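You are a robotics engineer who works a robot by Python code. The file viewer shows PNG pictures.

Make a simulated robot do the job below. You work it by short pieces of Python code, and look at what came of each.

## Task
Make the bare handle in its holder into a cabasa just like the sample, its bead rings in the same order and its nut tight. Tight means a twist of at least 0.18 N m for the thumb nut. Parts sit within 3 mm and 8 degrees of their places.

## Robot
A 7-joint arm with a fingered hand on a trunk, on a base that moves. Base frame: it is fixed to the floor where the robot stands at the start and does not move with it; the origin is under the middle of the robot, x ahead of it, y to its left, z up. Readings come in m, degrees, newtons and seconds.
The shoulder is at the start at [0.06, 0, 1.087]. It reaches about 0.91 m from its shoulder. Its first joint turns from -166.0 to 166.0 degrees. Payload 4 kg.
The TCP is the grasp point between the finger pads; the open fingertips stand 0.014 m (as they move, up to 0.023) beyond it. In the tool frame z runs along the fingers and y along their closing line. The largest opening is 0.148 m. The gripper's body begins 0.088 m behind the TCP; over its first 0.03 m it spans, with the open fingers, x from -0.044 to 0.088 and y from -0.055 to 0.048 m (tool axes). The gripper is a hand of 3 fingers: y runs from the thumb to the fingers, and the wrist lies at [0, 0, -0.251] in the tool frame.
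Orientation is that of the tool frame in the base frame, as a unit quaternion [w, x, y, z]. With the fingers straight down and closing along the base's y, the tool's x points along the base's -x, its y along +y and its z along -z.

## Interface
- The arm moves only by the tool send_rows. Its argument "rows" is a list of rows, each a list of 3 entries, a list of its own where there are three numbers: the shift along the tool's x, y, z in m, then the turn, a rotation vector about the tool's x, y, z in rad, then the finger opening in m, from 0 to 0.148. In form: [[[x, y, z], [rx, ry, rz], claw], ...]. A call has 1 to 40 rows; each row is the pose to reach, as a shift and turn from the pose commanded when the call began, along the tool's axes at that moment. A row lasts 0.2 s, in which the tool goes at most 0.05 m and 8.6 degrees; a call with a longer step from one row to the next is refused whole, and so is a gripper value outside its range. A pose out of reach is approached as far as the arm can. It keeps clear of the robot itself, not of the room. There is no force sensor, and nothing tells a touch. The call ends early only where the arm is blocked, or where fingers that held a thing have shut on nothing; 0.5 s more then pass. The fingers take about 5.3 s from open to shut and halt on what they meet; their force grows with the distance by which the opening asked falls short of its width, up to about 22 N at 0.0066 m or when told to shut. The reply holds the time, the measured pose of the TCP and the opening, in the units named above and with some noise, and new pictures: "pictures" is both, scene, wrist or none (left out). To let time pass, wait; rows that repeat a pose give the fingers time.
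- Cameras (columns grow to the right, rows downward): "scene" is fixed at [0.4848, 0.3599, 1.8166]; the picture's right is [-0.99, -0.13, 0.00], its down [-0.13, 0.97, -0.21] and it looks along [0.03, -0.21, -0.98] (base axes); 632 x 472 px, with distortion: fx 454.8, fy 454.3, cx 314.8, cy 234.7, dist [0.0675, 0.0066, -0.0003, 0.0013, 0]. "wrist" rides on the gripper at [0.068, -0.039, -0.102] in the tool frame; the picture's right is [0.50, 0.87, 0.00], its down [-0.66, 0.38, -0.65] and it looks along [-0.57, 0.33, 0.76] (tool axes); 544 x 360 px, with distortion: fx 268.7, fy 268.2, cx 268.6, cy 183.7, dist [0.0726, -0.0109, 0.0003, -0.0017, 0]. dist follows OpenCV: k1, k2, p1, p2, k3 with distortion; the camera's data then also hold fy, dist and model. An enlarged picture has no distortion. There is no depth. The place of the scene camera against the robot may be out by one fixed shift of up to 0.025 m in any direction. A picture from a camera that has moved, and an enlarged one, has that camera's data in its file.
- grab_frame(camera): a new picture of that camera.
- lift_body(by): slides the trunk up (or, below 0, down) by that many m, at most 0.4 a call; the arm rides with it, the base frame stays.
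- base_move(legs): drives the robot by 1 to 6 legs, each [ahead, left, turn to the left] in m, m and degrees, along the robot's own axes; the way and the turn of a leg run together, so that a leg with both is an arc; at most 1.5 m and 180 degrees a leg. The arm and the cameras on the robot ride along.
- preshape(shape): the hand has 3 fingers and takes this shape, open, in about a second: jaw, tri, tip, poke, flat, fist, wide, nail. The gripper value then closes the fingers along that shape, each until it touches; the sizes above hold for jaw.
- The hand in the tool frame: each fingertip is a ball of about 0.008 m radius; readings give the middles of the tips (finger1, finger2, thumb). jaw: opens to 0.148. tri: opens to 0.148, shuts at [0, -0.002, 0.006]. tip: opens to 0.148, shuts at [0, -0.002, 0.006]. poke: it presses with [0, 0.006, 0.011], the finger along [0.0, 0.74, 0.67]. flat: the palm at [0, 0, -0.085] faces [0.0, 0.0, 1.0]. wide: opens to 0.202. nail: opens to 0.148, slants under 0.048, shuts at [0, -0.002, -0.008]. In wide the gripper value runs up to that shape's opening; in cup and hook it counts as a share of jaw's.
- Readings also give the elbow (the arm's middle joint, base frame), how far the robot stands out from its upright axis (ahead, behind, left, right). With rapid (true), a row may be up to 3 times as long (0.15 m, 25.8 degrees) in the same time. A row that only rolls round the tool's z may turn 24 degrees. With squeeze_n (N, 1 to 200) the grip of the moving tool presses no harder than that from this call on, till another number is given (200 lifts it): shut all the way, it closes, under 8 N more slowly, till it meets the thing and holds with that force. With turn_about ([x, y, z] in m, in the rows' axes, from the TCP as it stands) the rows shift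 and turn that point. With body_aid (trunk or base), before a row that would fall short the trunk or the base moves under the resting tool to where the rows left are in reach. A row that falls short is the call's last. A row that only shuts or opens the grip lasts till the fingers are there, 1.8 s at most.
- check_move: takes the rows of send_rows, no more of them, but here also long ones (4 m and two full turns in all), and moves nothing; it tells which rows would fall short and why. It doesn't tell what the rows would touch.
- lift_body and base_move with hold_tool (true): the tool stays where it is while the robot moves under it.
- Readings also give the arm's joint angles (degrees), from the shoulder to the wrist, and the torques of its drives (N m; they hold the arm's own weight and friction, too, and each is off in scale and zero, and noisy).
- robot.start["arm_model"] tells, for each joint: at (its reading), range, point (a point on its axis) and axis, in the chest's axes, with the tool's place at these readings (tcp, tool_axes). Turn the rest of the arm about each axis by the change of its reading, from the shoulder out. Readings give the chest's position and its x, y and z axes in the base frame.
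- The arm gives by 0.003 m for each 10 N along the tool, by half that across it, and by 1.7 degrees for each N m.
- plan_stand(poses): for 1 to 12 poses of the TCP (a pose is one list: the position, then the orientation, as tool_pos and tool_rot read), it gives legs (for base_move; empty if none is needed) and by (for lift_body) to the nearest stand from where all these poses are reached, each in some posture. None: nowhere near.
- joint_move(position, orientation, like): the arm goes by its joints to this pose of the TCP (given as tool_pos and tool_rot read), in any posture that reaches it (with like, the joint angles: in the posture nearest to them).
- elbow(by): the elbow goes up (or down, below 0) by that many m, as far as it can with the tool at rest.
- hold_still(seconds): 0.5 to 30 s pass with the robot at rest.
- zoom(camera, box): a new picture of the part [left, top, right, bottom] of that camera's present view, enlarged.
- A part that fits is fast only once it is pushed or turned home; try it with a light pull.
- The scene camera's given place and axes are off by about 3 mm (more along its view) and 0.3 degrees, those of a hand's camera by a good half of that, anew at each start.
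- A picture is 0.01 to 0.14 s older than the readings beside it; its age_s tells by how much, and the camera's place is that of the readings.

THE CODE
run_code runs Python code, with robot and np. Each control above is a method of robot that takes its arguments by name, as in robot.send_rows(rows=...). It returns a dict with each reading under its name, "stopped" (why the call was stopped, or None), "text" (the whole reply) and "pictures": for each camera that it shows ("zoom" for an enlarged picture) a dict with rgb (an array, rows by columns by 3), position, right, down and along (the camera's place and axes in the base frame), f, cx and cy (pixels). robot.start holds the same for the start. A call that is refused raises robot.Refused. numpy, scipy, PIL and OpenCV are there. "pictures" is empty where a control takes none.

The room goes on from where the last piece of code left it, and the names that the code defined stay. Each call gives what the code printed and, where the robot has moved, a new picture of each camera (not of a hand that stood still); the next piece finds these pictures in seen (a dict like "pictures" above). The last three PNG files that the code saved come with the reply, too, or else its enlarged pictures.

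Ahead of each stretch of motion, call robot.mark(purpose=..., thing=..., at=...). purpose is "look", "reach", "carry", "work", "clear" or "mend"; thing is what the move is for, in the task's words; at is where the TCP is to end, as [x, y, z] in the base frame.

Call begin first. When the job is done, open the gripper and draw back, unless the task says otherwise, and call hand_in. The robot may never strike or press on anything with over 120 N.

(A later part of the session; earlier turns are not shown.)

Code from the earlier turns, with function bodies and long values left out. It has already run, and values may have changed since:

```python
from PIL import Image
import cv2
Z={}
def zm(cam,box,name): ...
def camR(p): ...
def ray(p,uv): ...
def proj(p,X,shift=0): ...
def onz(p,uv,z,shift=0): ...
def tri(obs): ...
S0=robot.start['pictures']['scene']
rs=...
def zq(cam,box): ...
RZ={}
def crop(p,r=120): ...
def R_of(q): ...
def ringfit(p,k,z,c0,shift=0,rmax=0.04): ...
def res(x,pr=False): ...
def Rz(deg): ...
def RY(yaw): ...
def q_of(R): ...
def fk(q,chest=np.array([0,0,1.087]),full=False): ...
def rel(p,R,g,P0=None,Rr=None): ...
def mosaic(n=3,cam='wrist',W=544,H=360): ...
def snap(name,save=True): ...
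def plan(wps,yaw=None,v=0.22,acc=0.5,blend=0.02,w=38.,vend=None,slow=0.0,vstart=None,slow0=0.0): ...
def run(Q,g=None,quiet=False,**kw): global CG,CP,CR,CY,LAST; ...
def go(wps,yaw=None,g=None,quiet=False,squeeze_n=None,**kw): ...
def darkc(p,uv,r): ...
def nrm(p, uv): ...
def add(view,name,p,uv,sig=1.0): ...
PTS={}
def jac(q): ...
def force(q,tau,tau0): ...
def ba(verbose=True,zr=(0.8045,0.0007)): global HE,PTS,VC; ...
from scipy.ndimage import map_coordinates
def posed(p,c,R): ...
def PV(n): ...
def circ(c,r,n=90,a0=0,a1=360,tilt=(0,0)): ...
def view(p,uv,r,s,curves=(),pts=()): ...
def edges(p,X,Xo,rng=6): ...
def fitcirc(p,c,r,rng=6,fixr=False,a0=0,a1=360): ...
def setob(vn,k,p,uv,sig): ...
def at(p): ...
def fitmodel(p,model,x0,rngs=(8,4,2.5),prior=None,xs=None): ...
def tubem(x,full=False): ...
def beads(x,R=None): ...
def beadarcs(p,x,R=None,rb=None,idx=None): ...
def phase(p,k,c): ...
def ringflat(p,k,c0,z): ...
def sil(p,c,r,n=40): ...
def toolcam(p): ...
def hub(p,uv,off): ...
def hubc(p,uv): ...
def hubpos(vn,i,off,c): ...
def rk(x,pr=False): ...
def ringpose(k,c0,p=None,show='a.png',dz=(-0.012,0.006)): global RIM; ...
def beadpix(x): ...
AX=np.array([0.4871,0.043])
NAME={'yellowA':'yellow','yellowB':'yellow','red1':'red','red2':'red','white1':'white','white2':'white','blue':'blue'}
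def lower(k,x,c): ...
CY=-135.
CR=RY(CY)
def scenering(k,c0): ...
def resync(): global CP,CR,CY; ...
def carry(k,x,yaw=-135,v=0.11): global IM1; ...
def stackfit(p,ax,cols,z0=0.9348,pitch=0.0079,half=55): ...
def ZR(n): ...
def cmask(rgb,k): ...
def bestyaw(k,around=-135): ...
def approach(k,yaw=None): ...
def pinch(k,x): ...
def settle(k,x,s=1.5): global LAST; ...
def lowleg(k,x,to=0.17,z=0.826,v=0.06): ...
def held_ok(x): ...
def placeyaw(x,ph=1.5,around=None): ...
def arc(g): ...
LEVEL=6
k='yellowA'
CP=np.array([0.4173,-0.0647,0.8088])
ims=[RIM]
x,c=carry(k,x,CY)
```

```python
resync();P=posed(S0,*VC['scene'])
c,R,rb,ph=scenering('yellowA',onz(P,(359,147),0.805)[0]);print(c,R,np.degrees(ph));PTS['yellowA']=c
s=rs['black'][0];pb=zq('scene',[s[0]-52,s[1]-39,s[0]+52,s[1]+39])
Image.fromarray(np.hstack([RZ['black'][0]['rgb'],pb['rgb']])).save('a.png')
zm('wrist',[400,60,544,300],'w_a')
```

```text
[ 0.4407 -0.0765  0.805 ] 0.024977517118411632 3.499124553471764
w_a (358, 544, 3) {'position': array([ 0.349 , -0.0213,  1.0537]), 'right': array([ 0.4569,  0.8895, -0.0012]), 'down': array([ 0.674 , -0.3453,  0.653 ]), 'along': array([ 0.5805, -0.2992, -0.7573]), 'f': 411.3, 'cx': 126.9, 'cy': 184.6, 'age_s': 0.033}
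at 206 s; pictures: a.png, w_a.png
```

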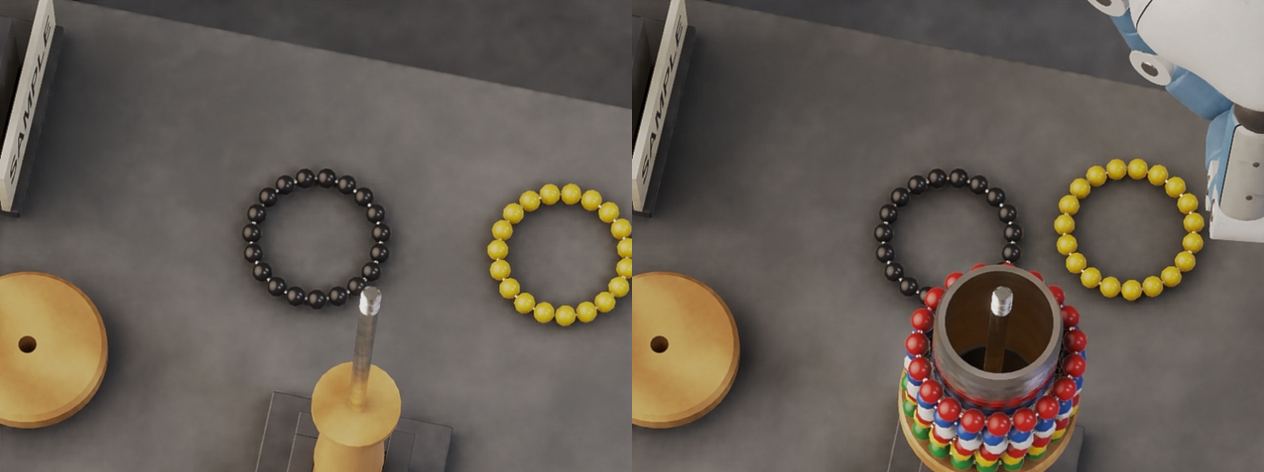

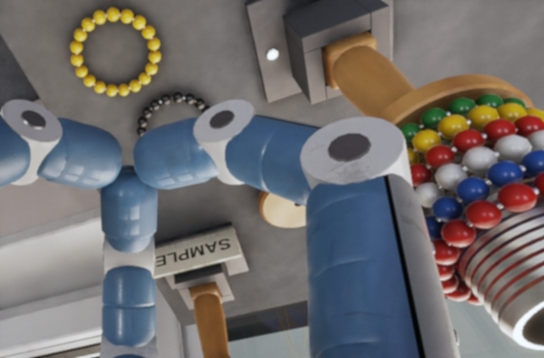

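```python
c=PTS['yellowA'][:2]+[0.0008,-0.0008];y=-66.
robot.mark(purpose='mend',thing='yellow bead ring',at=[c[0],c[1],0.804])
go([[*c,0.87],[*c,0.814]],[y,y],g=0.0555,v=0.14,acc=0.3,blend=0.014,squeeze_n=10)
x=ringpose(k,[*c,0.8045]);c=c+0.8*(x[:2]-c);z0=0.5*(x[2]+0.8042);print(c,z0)
run([[*c,z,CY] for z in(0.812,0.8085,z0+0.0018,z0+0.0002)],0.0555)
x=ringpose(k,[*c,0.804]);ims=[RIM]
run([[*CP,CY]],0.046,squeeze_n=4)
x=ringpose(k,CP+[0,0,0.0]);ims.append(RIM)
Image.fromarray(np.hstack(ims)).save('a.png')
```

```text
t 208.3 cmd [ 0.4415 -0.0773  0.814 ] -66.0 err mm [-1.1 -1.  -1.1] deg [-0.22 -0.13 -0.08] grip 0.0536 stopped None
  tips [[0.0303, 0.0167, -0.0041], [-0.0303, 0.0175, -0.0036], [0.0, -0.0348, -0.0045]] q [32.4, 35.1, -3.6, 119.9, 4.7, 25.0, -63.6] tau [-0.01, -13.12, 0.07, -3.56, -0.05, -0.04, 0.0] elbow [0.3066, 0.0288, 1.3418] chest [0.0605, 0.1493, 1.0868]
yellowA centre-TCP mm [ 0.74  1.97 -8.89] tilt [0.3 0.2] phase 3.6 rb 0.00394 n 14 tips over ring [12.8 12.7 13.3]
[ 0.4421 -0.0757] 0.8046528970483355
t 209.5 cmd [ 0.4421 -0.0757  0.8049] -66.0 err mm [-0.7 -1.5 -1. ] deg [-0.22 -0.13 -0.08] grip 0.0536 stopped None
  tips [[0.0298, 0.0178, -0.0041], [-0.0303, 0.0175, -0.0036], [0.0, -0.0348, -0.0045]] q [32.3, 36.3, -3.4, 119.8, 4.8, 23.8, -63.4] tau [0.13, -13.03, 0.16, -3.6, -0.05, 0.01, 0.0] elbow [0.3128, 0.0286, 1.3368] chest [0.0605, 0.1494, 1.0868]
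yellowA centre-TCP mm [-0.09 -0.14 -0.58] tilt [0.3 0.2] phase 3.7 rb 0.00394 n 14 tips over ring [4.5 4.4 5.1]
t 210.2 cmd [ 0.4421 -0.0757  0.8049] -66.0 err mm [-0.4 -1.4 -0.7] deg [-0.22 -0.13 -0.08] grip 0.0529 stopped None
  tips [[0.0288, 0.017, -0.0045], [-0.0292, 0.0163, -0.0053], [-0.0002, -0.033, -0.0061]] q [32.3, 36.3, -3.4, 119.8, 4.8, 23.8, -63.4] tau [0.05, -12.78, -0.21, -3.0, -0.1, 0.08, 0.0] elbow [0.3128, 0.0286, 1.3368] chest [0.0606, 0.1494, 1.0868]
yellowA centre-TCP mm [ 0.12 -0.22 -0.81] tilt [0.3 0.3] phase 4.1 rb 0.00393 n 12 tips over ring [5.1 6.4 6.8]
at 210 s; pictures: scene, wrist, a.png
```

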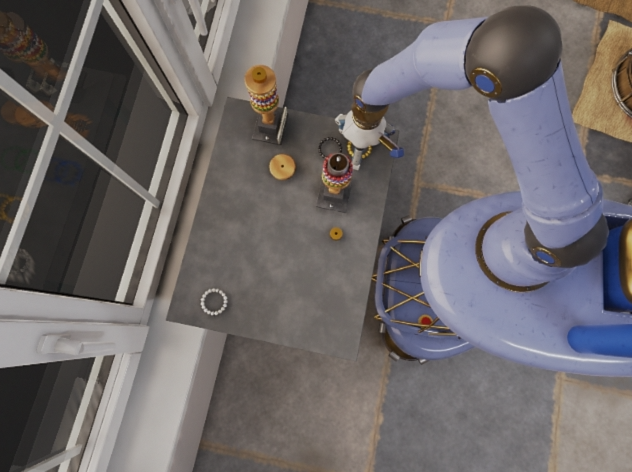

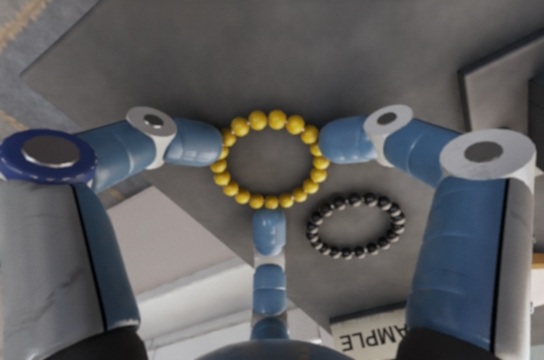

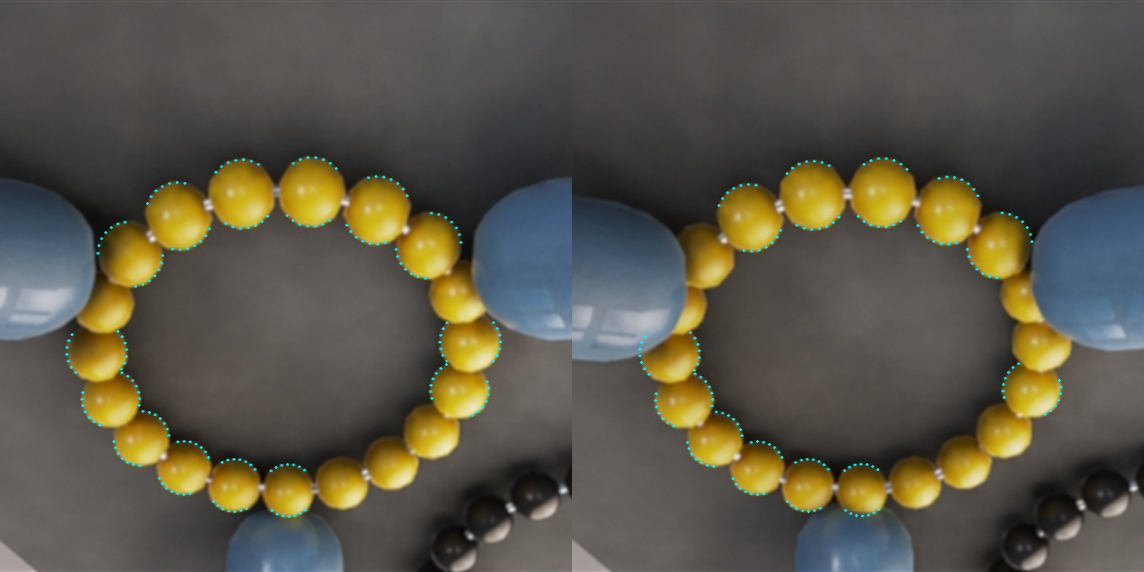

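```python
ims=[RIM]
run([[*c,CP[2]+0.0013,CY]],0.046);LAST=robot.hold_still(seconds=0.6);print(LAST['grip_width'],LAST['fingertips'],LAST['joint torques'])
x=ringpose(k,CP+[0,0,-0.001]);ims.append(RIM)
Image.fromarray(np.hstack(ims)).save('a.png')
```

```text
t 210.9 cmd [ 0.4421 -0.0757  0.8062] -66.0 err mm [-1.5 -0.2 -0.7] deg [-0.22 -0.13 -0.08] grip 0.0525 stopped None
  tips [[0.0281, 0.0161, -0.0053], [-0.028, 0.0164, -0.0053], [-0.0002, -0.033, -0.0061]] q [32.3, 36.1, -3.4, 119.9, 4.8, 24.0, -63.4] tau [0.04, -13.04, -0.11, -3.29, -0.07, 0.1, 0.0] elbow [0.31, 0.0263, 1.3382] chest [0.0605, 0.1494, 1.0868]
0.0518 [[0.0281, 0.0161, -0.0053], [-0.028, 0.0164, -0.0053], [-0.0002, -0.033, -0.0061]] [0.09, -12.48, 0.05, -3.23, -0.05, 0.07, -0.01]
yellowA centre-TCP mm [ 0.05 -0.33 -1.99] tilt [0.3 0.4] phase 5.1 rb 0.00393 n 12 tips over ring [7.2 7.5 8. ]
at 211 s; pictures: scene, wrist, a.png
```

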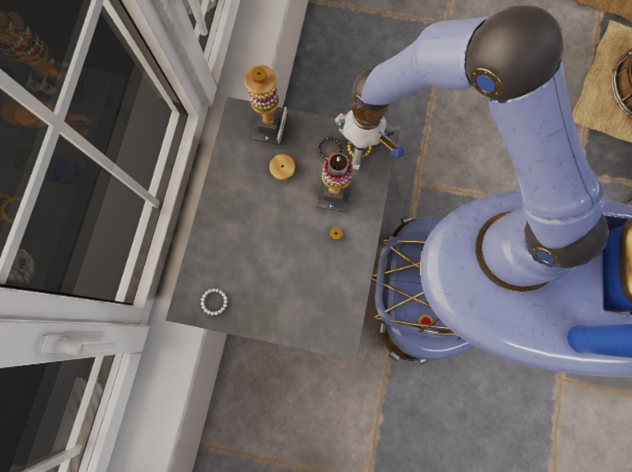

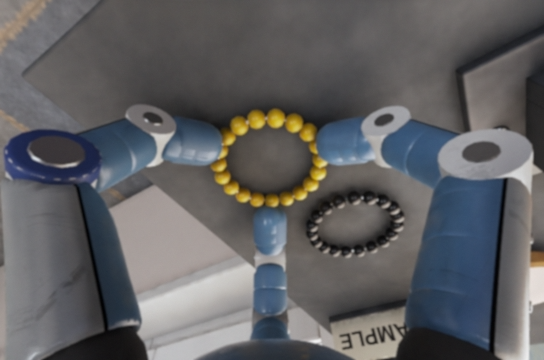

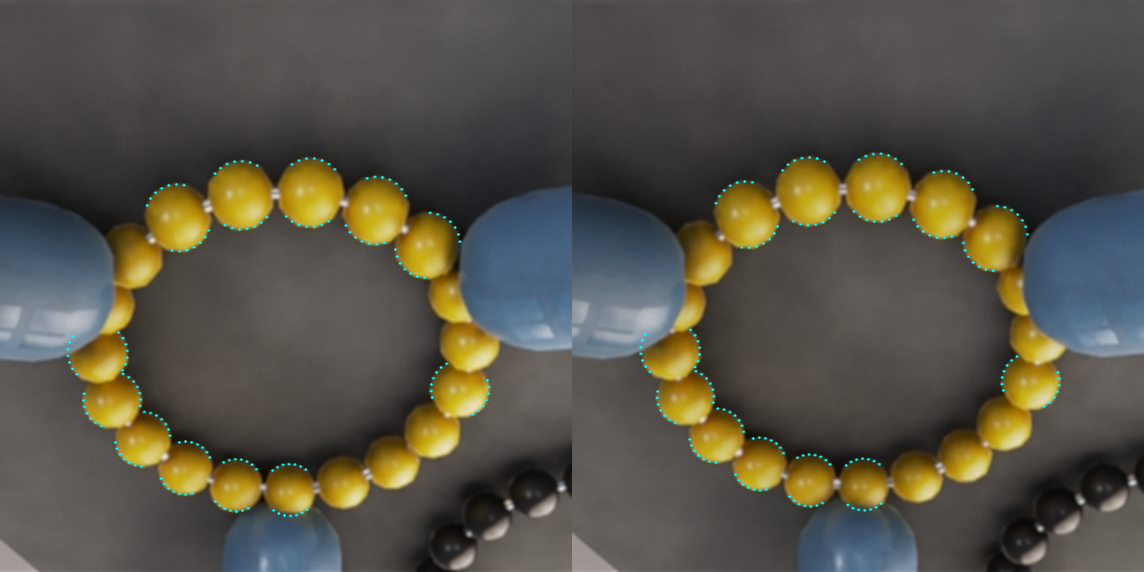

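```python
robot.mark(purpose='carry',thing=NAME[k]+' bead ring',at=[*AX,ZR(LEVEL)])
ims=[RIM]
run([[*c,z,CY] for z in(0.8075,0.8088,0.8101,0.8114)],0.046)
x=ringpose(k,CP+[0,0,-0.002]);ims.append(RIM)
Image.fromarray(np.hstack(ims)).save('a.png')
```

```text
t 212.4 cmd [ 0.4421 -0.0757  0.8114] -66.0 err mm [-1.  -1.2 -0.1] deg [-0.22 -0.13 -0.08] grip 0.0518 stopped None
  tips [[0.0281, 0.0161, -0.0053], [-0.027, 0.0163, -0.0052], [-0.0002, -0.033, -0.0061]] q [32.2, 35.4, -3.5, 119.9, 4.7, 24.6, -63.3] tau [-0.17, -13.13, -0.12, -3.56, -0.07, 0.1, 0.0] elbow [0.3094, 0.0303, 1.3356] chest [0.0605, 0.1494, 1.0868]
yellowA centre-TCP mm [-0.11 -0.1  -2.67] tilt [-0.3  1.4] phase 6.4 rb 0.0039 n 12 tips over ring [8.2 8.4 8. ]
at 212 s; pictures: scene, wrist, a.png
```

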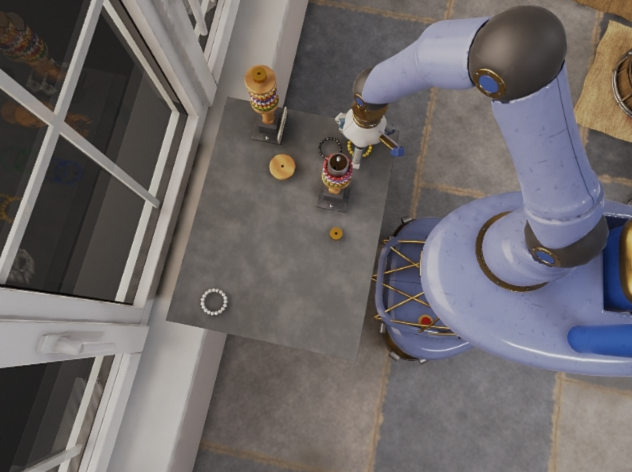

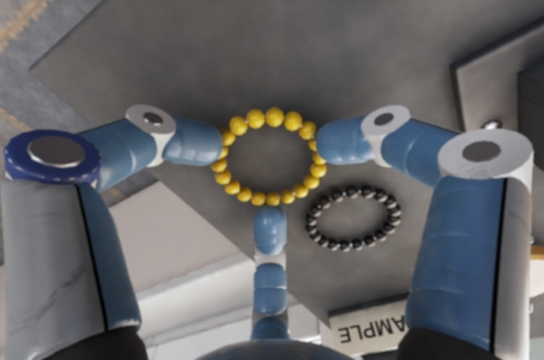

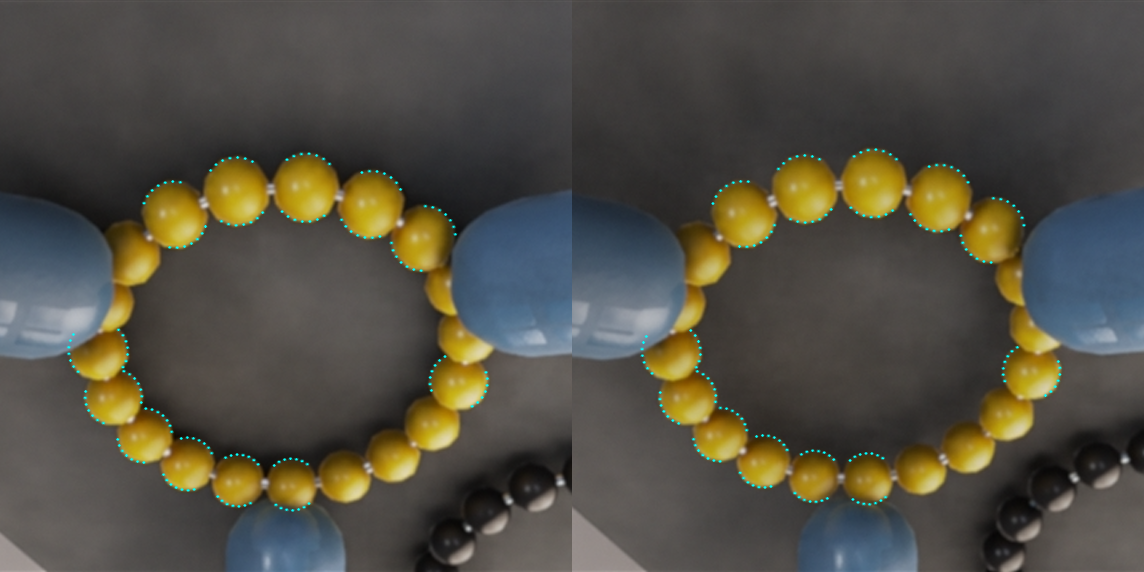

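```python
ims=[RIM];b0=beadpix(x)
go([[*c,0.832]],v=0.02,acc=0.06)
x=ringpose(k,CP+[0,0,-0.002]);ims.append(RIM);b1=beadpix(x);print(np.linalg.norm(b0[:,None]-b1[None],axis=2).min(1).max())
Image.fromarray(np.hstack(ims)).save('a.png')
```

```text
t 214.1 cmd [ 0.4421 -0.0757  0.832 ] -66.0 err mm [-1.1 -1.1 -0.5] deg [-0.22 -0.13 -0.08] grip 0.0517 stopped None
  tips [[0.0278, 0.0168, -0.0057], [-0.0283, 0.0161, -0.006], [-0.0002, -0.033, -0.0061]] q [31.9, 32.3, -3.9, 120.2, 4.3, 27.5, -62.9] tau [-0.18, -13.01, -0.12, -3.54, -0.06, 0.11, 0.03] elbow [0.2987, 0.0368, 1.3515] chest [0.0606, 0.1493, 1.0868]
yellowA centre-TCP mm [ 0.01 -0.54 -2.59] tilt [0.4 1. ] phase 5.9 rb 0.00386 n 11 tips over ring [8.1 9.2 8.3]
4.718904099345055
at 214 s; pictures: scene, wrist, a.png
```

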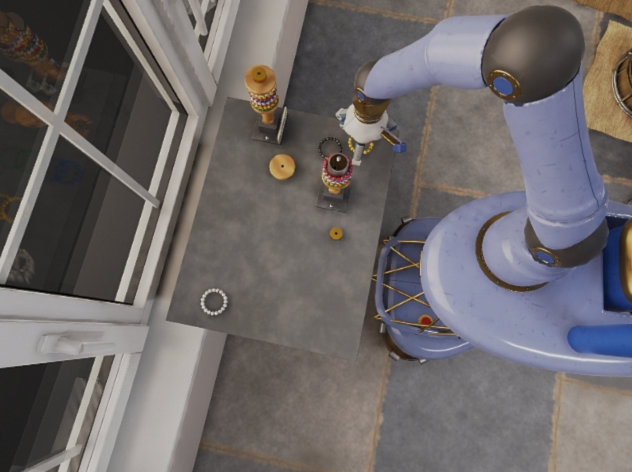

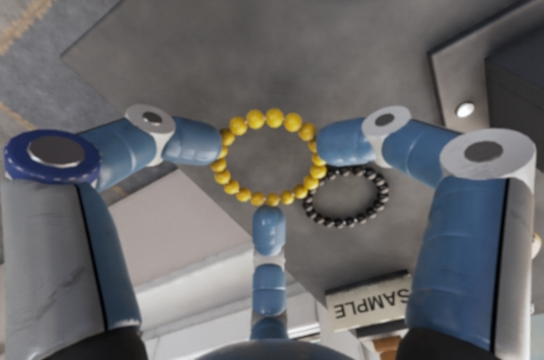

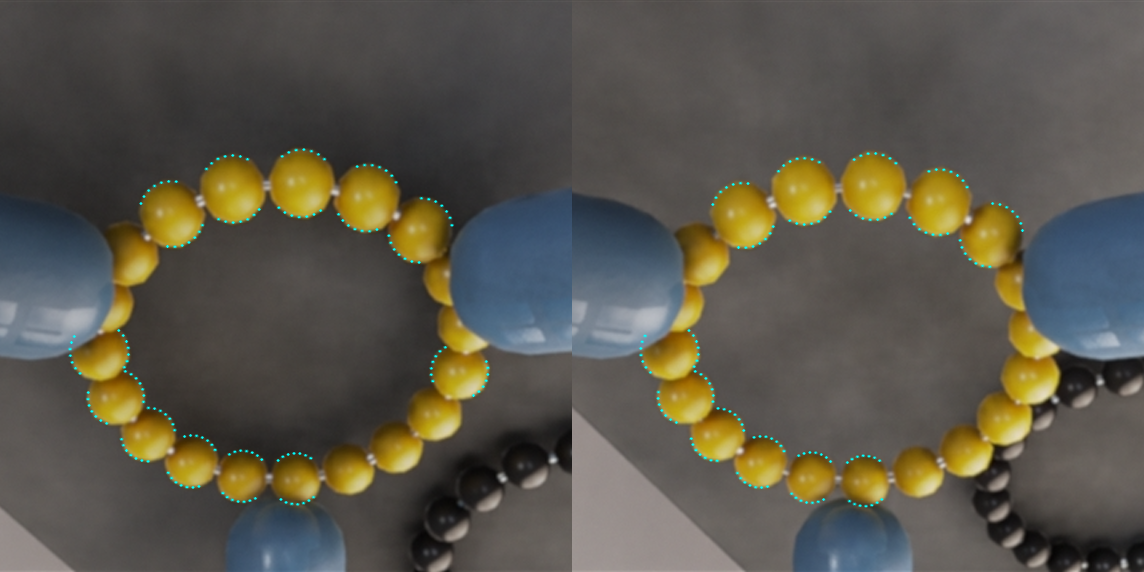

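```python
def overtube(k):
    global IM1
    p=at(zq('wrist',[150,45,390,225]))
    x=ringpose(k,CP+[0,0,-0.002],p)
    g=cv2.GaussianBlur(p['rgb'].astype(np.float32).mean(2),(0,0),1);best=None
    for dx in np.arange(-0.003,0.0031,0.0003):
        for dy in np.arange(-0.003,0.0031,0.0003):
            cc=[AX[0]+dx,AX[1]+dy,0.9978];s=[map_coordinates(g,proj(p,circ(cc,r,40,CY+210+70,CY+210+290))[:,::-1].T,order=1) for r in(0.0158,0.0176)]
            sc=np.clip(s[1]-s[0],-30,30).mean()-0.2*s[0].mean()
            if best is None or sc>best[0]: best=(sc,cc)
    c,r=fitcirc(p,best[1],0.0167,3,fixr=True,a0=CY+210+55,a1=CY+210+305);print('tube',c,'ring',x[:3])
    IM1=view(p,(272,179),179,1.6,[circ(c,r)]+beadarcs(p,x[:6]));Image.fromarray(IM1).save('a.png')
    return x,c
g=CP[:2].copy();u=(g-AX)/np.linalg.norm(g-AX);A=AX+[0,0.0003]
go([[*g,0.96],[*(AX+u*0.095),1.04],[*A,1.056],[*A,1.013]],v=0.08,acc=0.08,blend=0.014)
x,c=overtube(k)
```

```text
t 219.8 cmd [0.4871 0.0433 1.013 ] -66.0 err mm [-0.9 -1.1 -0.2] deg [ 0.22  0.13 -0.08] grip 0.0507 stopped None
  tips [[0.0267, 0.0155, -0.0062], [-0.0283, 0.0151, -0.0059], [-0.0002, -0.033, -0.0061]] q [18.0, 9.8, 1.6, 113.9, -0.2, 56.4, -40.3] tau [-0.01, -9.62, 0.27, -5.49, -0.04, -0.02, 0.0] elbow [0.2103, 0.1233, 1.4127] chest [0.0607, 0.1494, 1.0868]
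yellowA centre-TCP mm [-0.03 -0.46 -2.79] tilt [0.  1.4] phase 8.3 rb 0.0039 n 13 tips over ring [9.1 9.3 8.2]
tube [0.488  0.0439 0.9978] ring [0.4871 0.0428 1.0102]
at 220 s; pictures: scene, wrist, a.png
```

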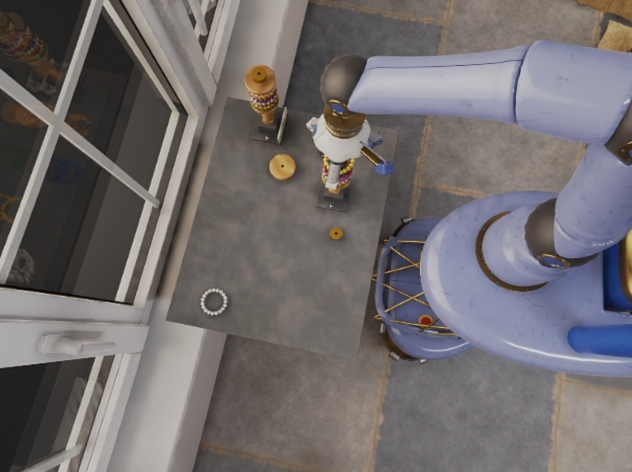

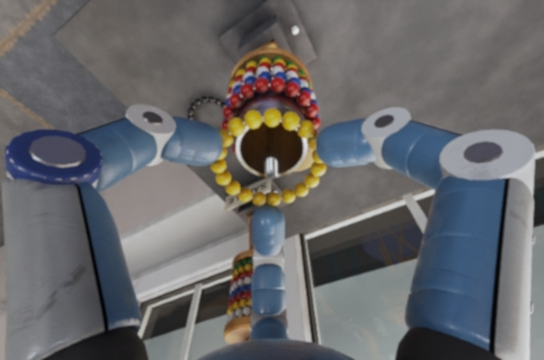

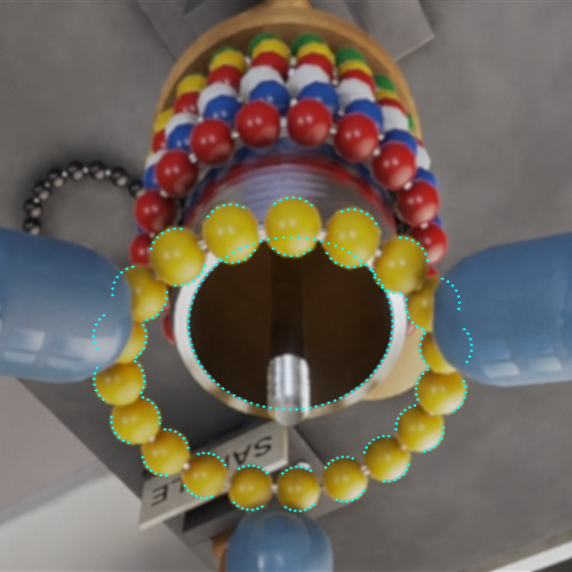

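```python
def lower(k,x,c,yaw=None):
    d=(c-x[:3])[:2];print('corr mm',d*1000);assert np.linalg.norm(d)<0.003 and np.linalg.norm(x[3:5])<np.radians(6) and abs(x[2]-CP[2]+0.002)<0.0025
    A=CP[:2]+d;rel_=x[:3]-CP;z=ZR(LEVEL)-rel_[2]-0.002;yaw=CY if yaw is None else yaw;dy=np.radians(yaw-CY)
    go([[*A,1.007],[*A,z]],[yaw,yaw],v=0.03,acc=0.15,blend=0.002)
    p=at(zq('wrist',[150,45,390,225]));i2=view(p,(272,179),179,1.6,beadarcs(p,np.r_[CP+rel_,x[3:5],x[5]+dy]))
    robot.mark(purpose='clear',thing=NAME[k]+' bead ring',at=[*AX,1.05])
    B=c[:2];run([[*A,z+0.0005,CY],[*B,z+0.002,CY],[*B,z+0.004,CY]],0.061,squeeze_n=10)
    p=at(zq('wrist',[150,45,390,225]));i3=view(p,(272,179),179,1.6,beadarcs(p,np.r_[B,ZR(LEVEL)-0.0042,0,0,x[5]+dy]))
    Image.fromarray(np.hstack([IM1,i2,i3])).save('a.png')
lower(k,x,c,CY-4.5)
```

```text
corr mm [0.9082 1.103 ]
t 221.3 cmd [0.488  0.0444 0.9886] -70.5 err mm [ 0.5  0.5 -0.1] deg [0.23 0.12 0.2 ] grip 0.0507 stopped None
  tips [[0.0277, 0.0162, -0.006], [-0.0273, 0.0162, -0.0058], [-0.0002, -0.033, -0.0061]] q [17.3, 12.0, 1.2, 115.9, -0.2, 52.3, -35.8] tau [0.06, -10.04, 0.31, -5.32, -0.05, 0.0, 0.0] elbow [0.2196, 0.1221, 1.409] chest [0.0606, 0.1494, 1.0868]
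t 223.0 cmd [0.488  0.0439 0.9926] -70.5 err mm [-1.6 -0.9 -0.5] deg [0.07 0.09 0.2 ] grip 0.0605 stopped None
  tips [[0.0327, 0.019, -0.0009], [-0.0326, 0.0196, -0.0012], [0.0009, -0.0378, -0.0009]] q [17.4, 11.6, 1.2, 115.6, -0.1, 52.8, -35.9] tau [-0.27, -9.61, 0.42, -5.75, -0.11, 0.09, 0.03] elbow [0.2177, 0.12, 1.4098] chest [0.0606, 0.1495, 1.0868]
at 223 s; pictures: scene, wrist, a.png
```

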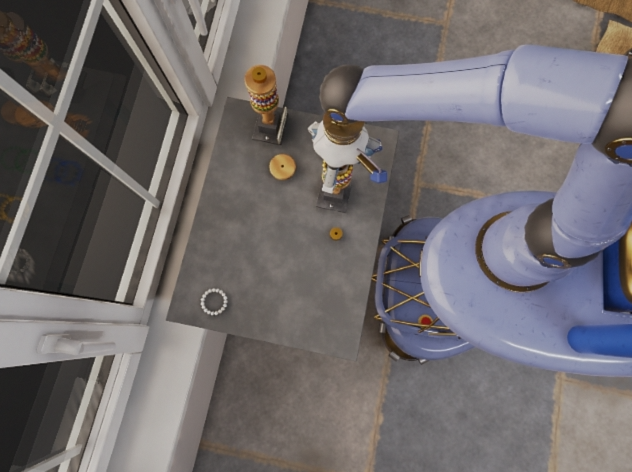

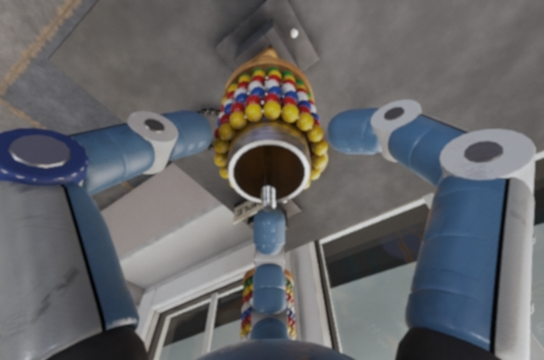

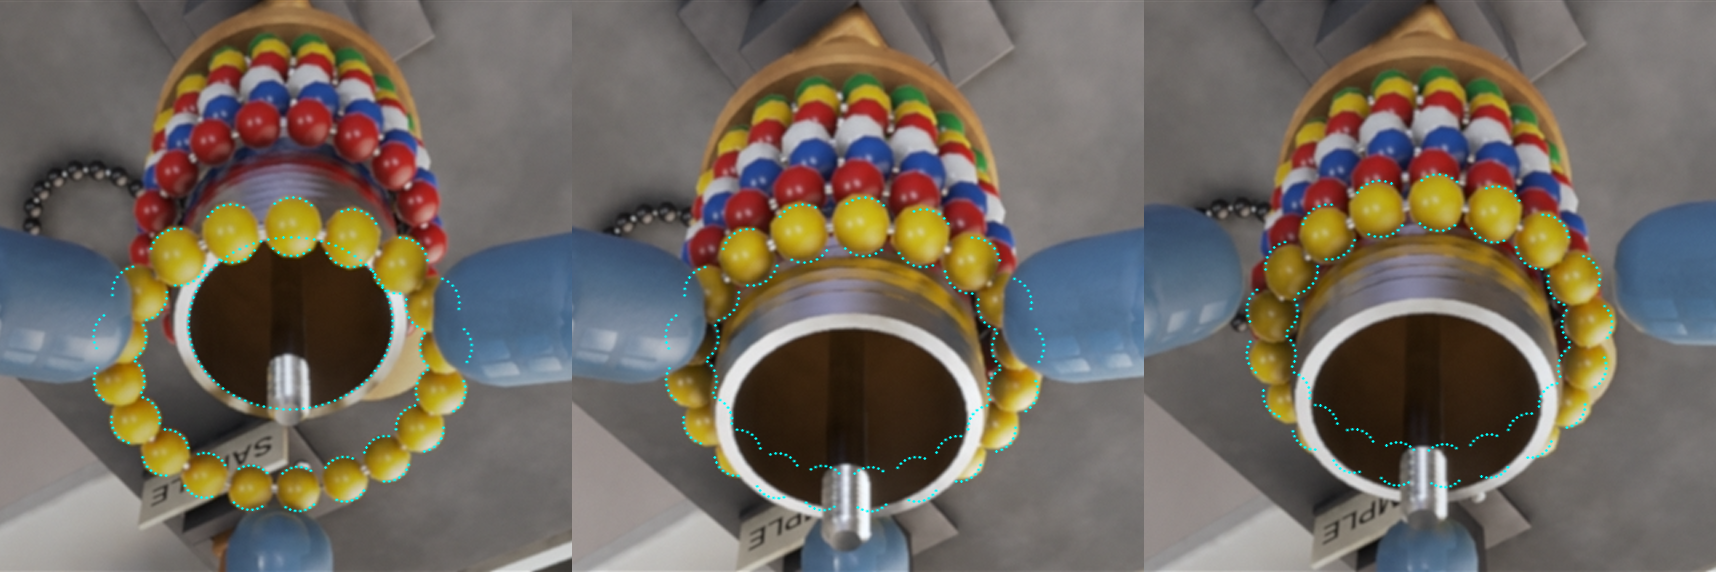

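```python
LEVEL=7;k='white2';y=bestyaw(k,-130);print(y);g=PTS[k][:2]+[-0.0004,0]
print(robot.check_move(rows=[rel([*AX,1.06],CR,0.06),rel([g[0],g[1],0.88],RY(y),0.06),rel([g[0],g[1],0.804],RY(y),0.06)])['text'])
robot.mark(purpose='reach',thing='white bead ring',at=[g[0],g[1],0.805])
Q=plan(arc(g)+[[*g,0.814]],[CY,CY+(y-CY)*0.25,y,y],blend=0.016)
run(Q,np.where(np.linalg.norm(Q[:,:2]-AX,axis=1)>0.04,0.0545,0.061))
x=ringpose(k,[*g,0.8045]);c=g+0.8*(x[:2]-g);z0=0.5*(x[2]+0.8045);print(c,z0);assert np.linalg.norm(c-g)<0.004 and abs(x[2]-0.8045)<0.002
run([[*c,z,CY] for z in(0.812,0.809,z0+0.0024,z0+0.0008)],0.0545)
x=ringpose(k,[*c,0.804]);ims=[RIM]
run([[*CP,CY]],0.046,squeeze_n=4)
x=ringpose(k,CP+[0,0,-0.001]);ims.append(RIM)
Image.fromarray(np.hstack(ims)).save('a.png')
```

```text
-136.67007927202638
every row is in reach
fingertips at the last pose, as now bent (base frame): [[0.751, 0.329, 0.804], [0.703, 0.284, 0.804], [0.688, 0.348, 0.804]]
t 226.5 cmd [0.7154 0.3209 0.814 ] -136.7 err mm [-3.1  0.3  0.2] deg [-0.3   0.13 -0.  ] grip 0.0536 stopped None
  tips [[0.0297, 0.0179, -0.0041], [-0.031, 0.0169, -0.0035], [-0.0002, -0.0346, -0.0037]] q [-17.6, 65.1, -3.3, 55.2, 3.2, 59.9, 61.2] tau [0.15, -19.18, 0.02, -6.12, -0.02, -0.07, -0.04] elbow [0.4271, 0.2467, 1.1935] chest [0.0606, 0.1495, 1.0868]
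white2 centre-TCP mm [ 1.62  0.48 -8.72] tilt [ 0.5 -0.2] phase 16.7 rb 0.00393 n 14 tips over ring [12.6 12.6 12.3]
[0.7167 0.3213] 0.8048881206739229
t 227.5 cmd [0.7167 0.3213 0.8057] -136.7 err mm [-1.3 -0.4 -0.9] deg [-0.26  0.02 -0.  ] grip 0.0534 stopped None
  tips [[0.0297, 0.0179, -0.0041], [-0.031, 0.0169, -0.0035], [-0.0002, -0.0346, -0.0037]] q [-17.5, 66.4, -3.3, 54.2, 3.3, 59.7, 61.2] tau [-0.02, -20.1, -0.04, -5.55, -0.04, -0.09, 0.02] elbow [0.4275, 0.2471, 1.1893] chest [0.0606, 0.1495, 1.0868]
white2 centre-TCP mm [-0.11 -0.64 -0.83] tilt [ 0.3 -0.1] phase 16.8 rb 0.00394 n 17 tips over ring [4.8 4.5 4.4]
t 228.2 cmd [0.7167 0.3213 0.8057] -136.7 err mm [-2.3 -0.4  0.8] deg [-0.26  0.02 -0.  ] grip 0.0519 stopped None
  tips [[0.0282, 0.0147, -0.0054], [-0.0279, 0.0164, -0.0063], [0.0005, -0.0321, -0.0061]] q [-17.5, 66.3, -3.3, 54.2, 3.3, 59.7, 61.2] tau [-0.21, -19.27, -0.09, -5.15, 0.01, -0.11, 0.02] elbow [0.4275, 0.2471, 1.1893] chest [0.0606, 0.1495, 1.0868]
white2 centre-TCP mm [-0.02 -0.54 -1.55] tilt [ 0.4 -0.1] phase 17.2 rb 0.00393 n 14 tips over ring [6.8 8.1 7.5]
at 228 s; pictures: scene, wrist, a.png
```

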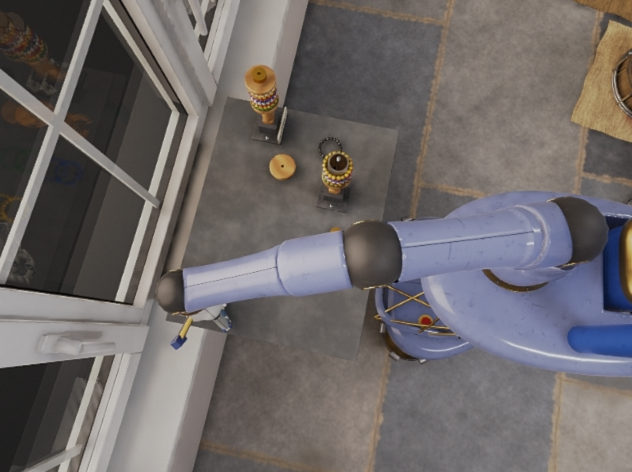

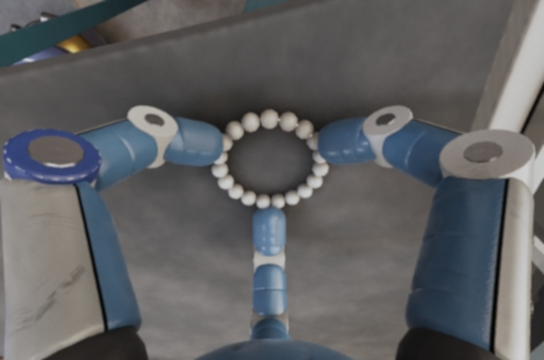

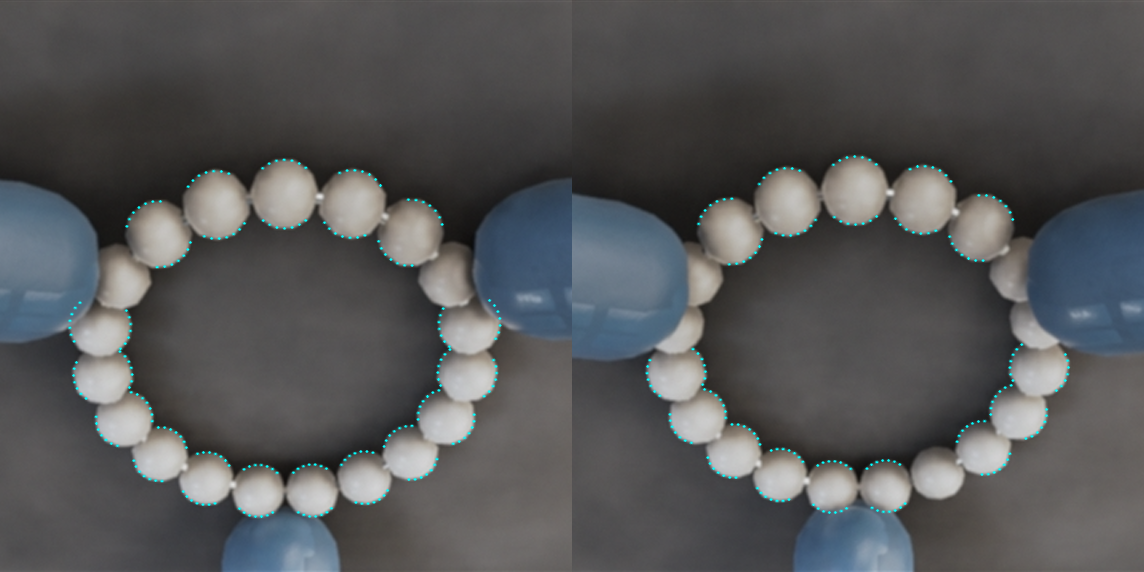

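```python
robot.mark(purpose='carry',thing='white bead ring',at=[*AX,ZR(LEVEL)])
z=CP[2];run([[*c,z+0.00125*i,CY] for i in range(1,8)],0.046)
x=ringpose(k,CP+[0,0,-0.002])
if np.linalg.norm(x[:2]-CP[:2])<0.0014 and -0.0036<x[2]-CP[2]<0.0005 and np.linalg.norm(x[3:5])<np.radians(2.8): x,s=lowleg(k,x,0.175,0.828,0.09)
```

```text
t 229.9 cmd [0.7167 0.3213 0.8144] -136.7 err mm [-1.7 -0.3 -1.6] deg [-0.26  0.02 -0.  ] grip 0.0517 stopped None
  tips [[0.0282, 0.0147, -0.0054], [-0.0279, 0.0164, -0.0063], [0.0005, -0.0321, -0.0061]] q [-17.6, 65.4, -3.3, 54.7, 3.3, 60.1, 61.2] tau [-0.07, -19.62, -0.08, -6.09, -0.03, 0.06, 0.0] elbow [0.4264, 0.2473, 1.1956] chest [0.0606, 0.1495, 1.0868]
white2 centre-TCP mm [ 0.13 -0.48 -2.31] tilt [1.  1.3] phase 0.1 rb 0.00392 n 15 tips over ring [8.2 9.  7.5]
t 233.4 cmd [0.5985 0.178  0.828 ] -136.7 err mm [-0.1 -0.7  0. ] deg [-0.26  0.02 -0.  ] grip 0.0514 stopped None
  tips [[0.0282, 0.0149, -0.006], [-0.0278, 0.0157, -0.0053], [0.0007, -0.0333, -0.0059]] q [-5.7, 42.1, -3.3, 100.3, 3.3, 37.7, 47.3] tau [-0.01, -15.58, -0.16, -4.9, -0.06, 0.09, -0.02] elbow [0.3728, 0.1741, 1.3121] chest [0.0607, 0.1494, 1.0868]
white2 centre-TCP mm [-0.45  0.09 -2.84] tilt [0.8 0.5] phase 0.8 rb 0.00391 n 15 tips over ring [9.  8.5 8.2]
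max bead shift px 8.295036686169476
at 233 s; pictures: scene, wrist, a.png
```

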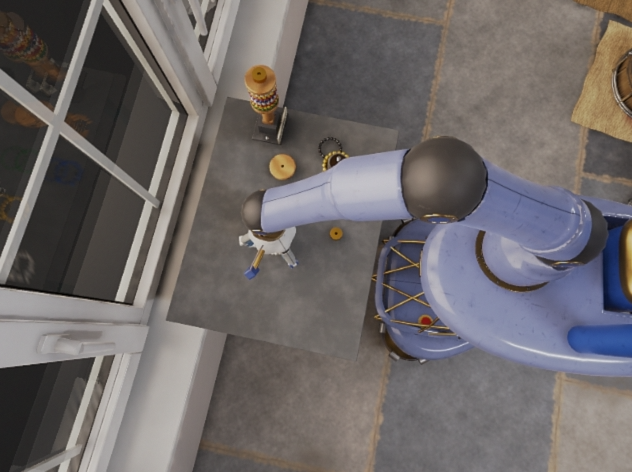

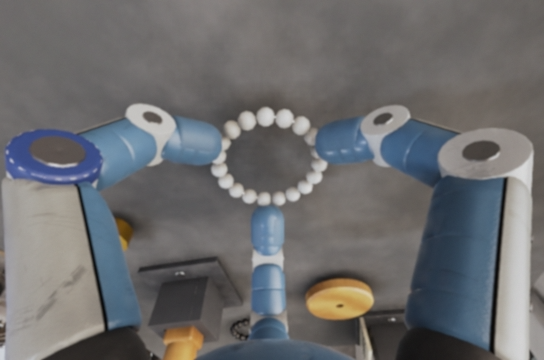

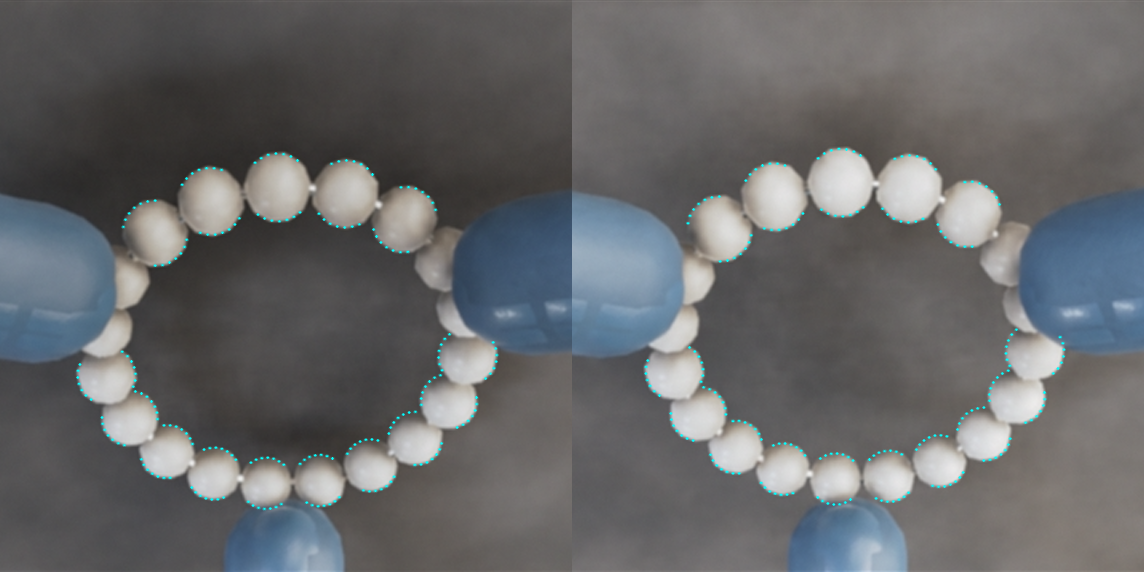

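```python
g=CP[:2].copy();u=(g-AX)/np.linalg.norm(g-AX);A=AX+[0.0003,0.0003]
go([[*(AX+u*0.15),0.88],[*(AX+u*0.1),1.04],[*A,1.056],[*A,1.013]],v=0.08,acc=0.08,blend=0.014)
x,c=overtube(k)
lower(k,x,c)
```

```text
t 239.6 cmd [0.4874 0.0433 1.013 ] -136.7 err mm [-0.2 -1.6 -0.4] deg [-0.26  0.02  0.1 ] grip 0.0509 stopped None
  tips [[0.0278, 0.0151, -0.0063], [-0.0278, 0.0157, -0.0053], [0.0001, -0.0325, -0.0062]] q [6.8, 10.0, -10.5, 113.8, 1.9, 56.4, 28.5] tau [0.23, -9.32, -0.1, -5.56, 0.02, -0.05, -0.03] elbow [0.2132, 0.133, 1.4089] chest [0.0606, 0.1494, 1.0868]
white2 centre-TCP mm [ 0.14 -0.09 -2.71] tilt [0.4 1.1] phase 3.5 rb 0.00394 n 13 tips over ring [9.5 8.  8.3]
tube [0.4867 0.0441 0.9978] ring [0.4875 0.0432 1.0103]
corr mm [-0.8261  0.8591]
t 240.7 cmd [0.4866 0.0442 0.9965] -136.7 err mm [-1.3 -0.4 -0.3] deg [-0.26  0.02 -0.  ] grip 0.0509 stopped None
  tips [[0.0276, 0.0156, -0.0057], [-0.0278, 0.0157, -0.0053], [0.0001, -0.0325, -0.0062]] q [6.8, 11.2, -10.4, 115.5, 2.2, 53.4, 28.3] tau [0.15, -9.87, 0.04, -5.36, -0.01, -0.05, -0.02] elbow [0.217, 0.133, 1.4104] chest [0.0606, 0.1494, 1.0868]
t 242.6 cmd [0.4867 0.0441 1.0005] -136.7 err mm [-0.7 -1.  -0.3] deg [-0.26  0.02 -0.  ] grip 0.0601 stopped None
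  tips [[0.0322, 0.0187, -0.0017], [-0.0322, 0.019, -0.0014], [0.0, -0.0395, -0.0011]] q [6.8, 10.9, -10.4, 115.2, 2.1, 54.1, 28.4] tau [0.1, -9.19, 0.05, -5.8, -0.01, 0.01, -0.01] elbow [0.2143, 0.1343, 1.4105] chest [0.0606, 0.1494, 1.0868]
at 243 s; pictures: scene, wrist, a.png
```

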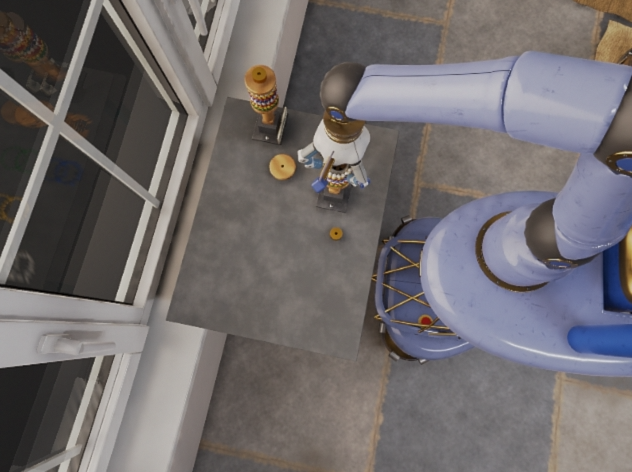

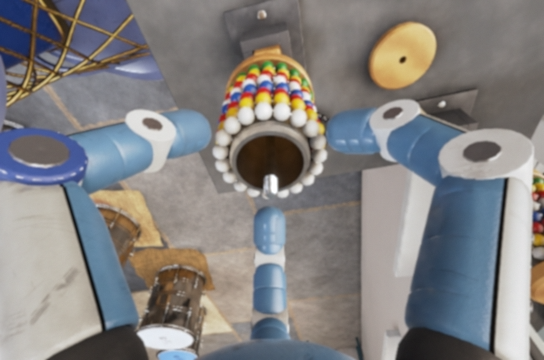

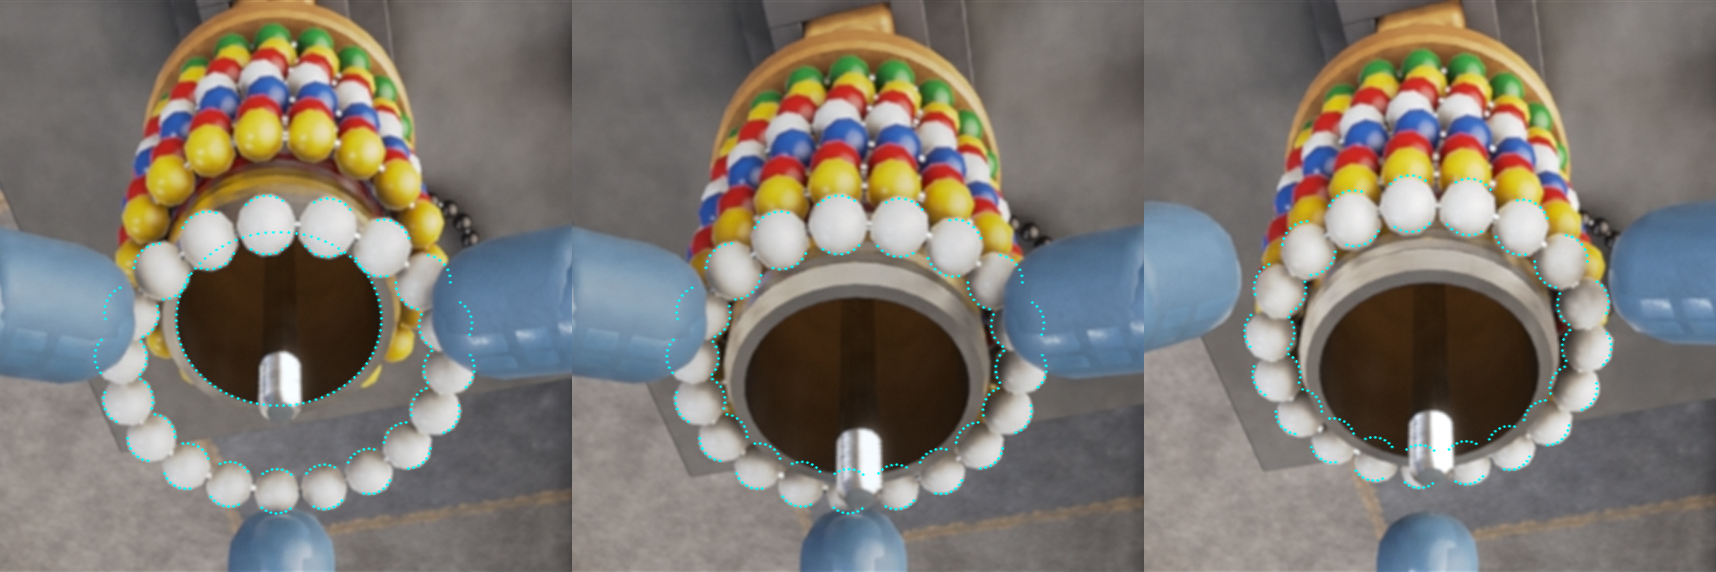

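```python
print(onz(posed(Z['s_discs'],*VC['scene']),[(432,78),(445,82)],0.806))
snap('v20',False)
g=PTS['plainhole'][:2]
robot.mark(purpose='reach',thing='upper wooden disc of the cabasa',at=[g[0],g[1],0.819])
LAST=robot.preshape(shape='jaw');print(LAST['grip_width'],LAST['stopped'])
u=(g-AX)/np.linalg.norm(g-AX)
go([[*CP[:2],1.065],[*(AX+u*0.115),1.06],[*g,0.98],[*g,0.842]],g=0.072,blend=0.016,v=0.18,squeeze_n=10)
p=at(zq('wrist',[150,45,390,225]))
c,r=fitcirc(p,onz(p,darkc(p,proj(p,PTS['plainhole'])[0],22),0.8183)[0],0.0034,3);c2,r2=fitcirc(p,c,0.028,5);print(c,r,c2,r2)
Image.fromarray(view(p,(272,179),179,2.4,[circ(c,r,20),circ(c2,r2)])).save('a.png')
```

```text
[[ 0.6278 -0.0589  0.806 ]
 [ 0.6236 -0.0581  0.806 ]]
0.1405 None
t 247.2 cmd [ 0.6118 -0.0018  0.842 ] -136.7 err mm [-1.  -1.3 -0.1] deg [-0.26  0.02 -0.  ] grip 0.0718 stopped None
  tips [[0.0375, 0.0221, 0.0061], [-0.0381, 0.0214, 0.0057], [0.0002, -0.0443, 0.0063]] q [11.4, 45.1, -8.4, 91.2, 8.2, 44.3, 23.4] tau [-0.02, -16.63, -0.58, -4.94, -0.07, 0.08, 0.0] elbow [0.3745, 0.0922, 1.2987] chest [0.0606, 0.1494, 1.0868]
[0.6131 0.     0.8183] 0.003300657775698512 [ 0.613  -0.0001  0.8183] 0.027749651028200168
at 247 s; pictures: scene, wrist, a.png
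```

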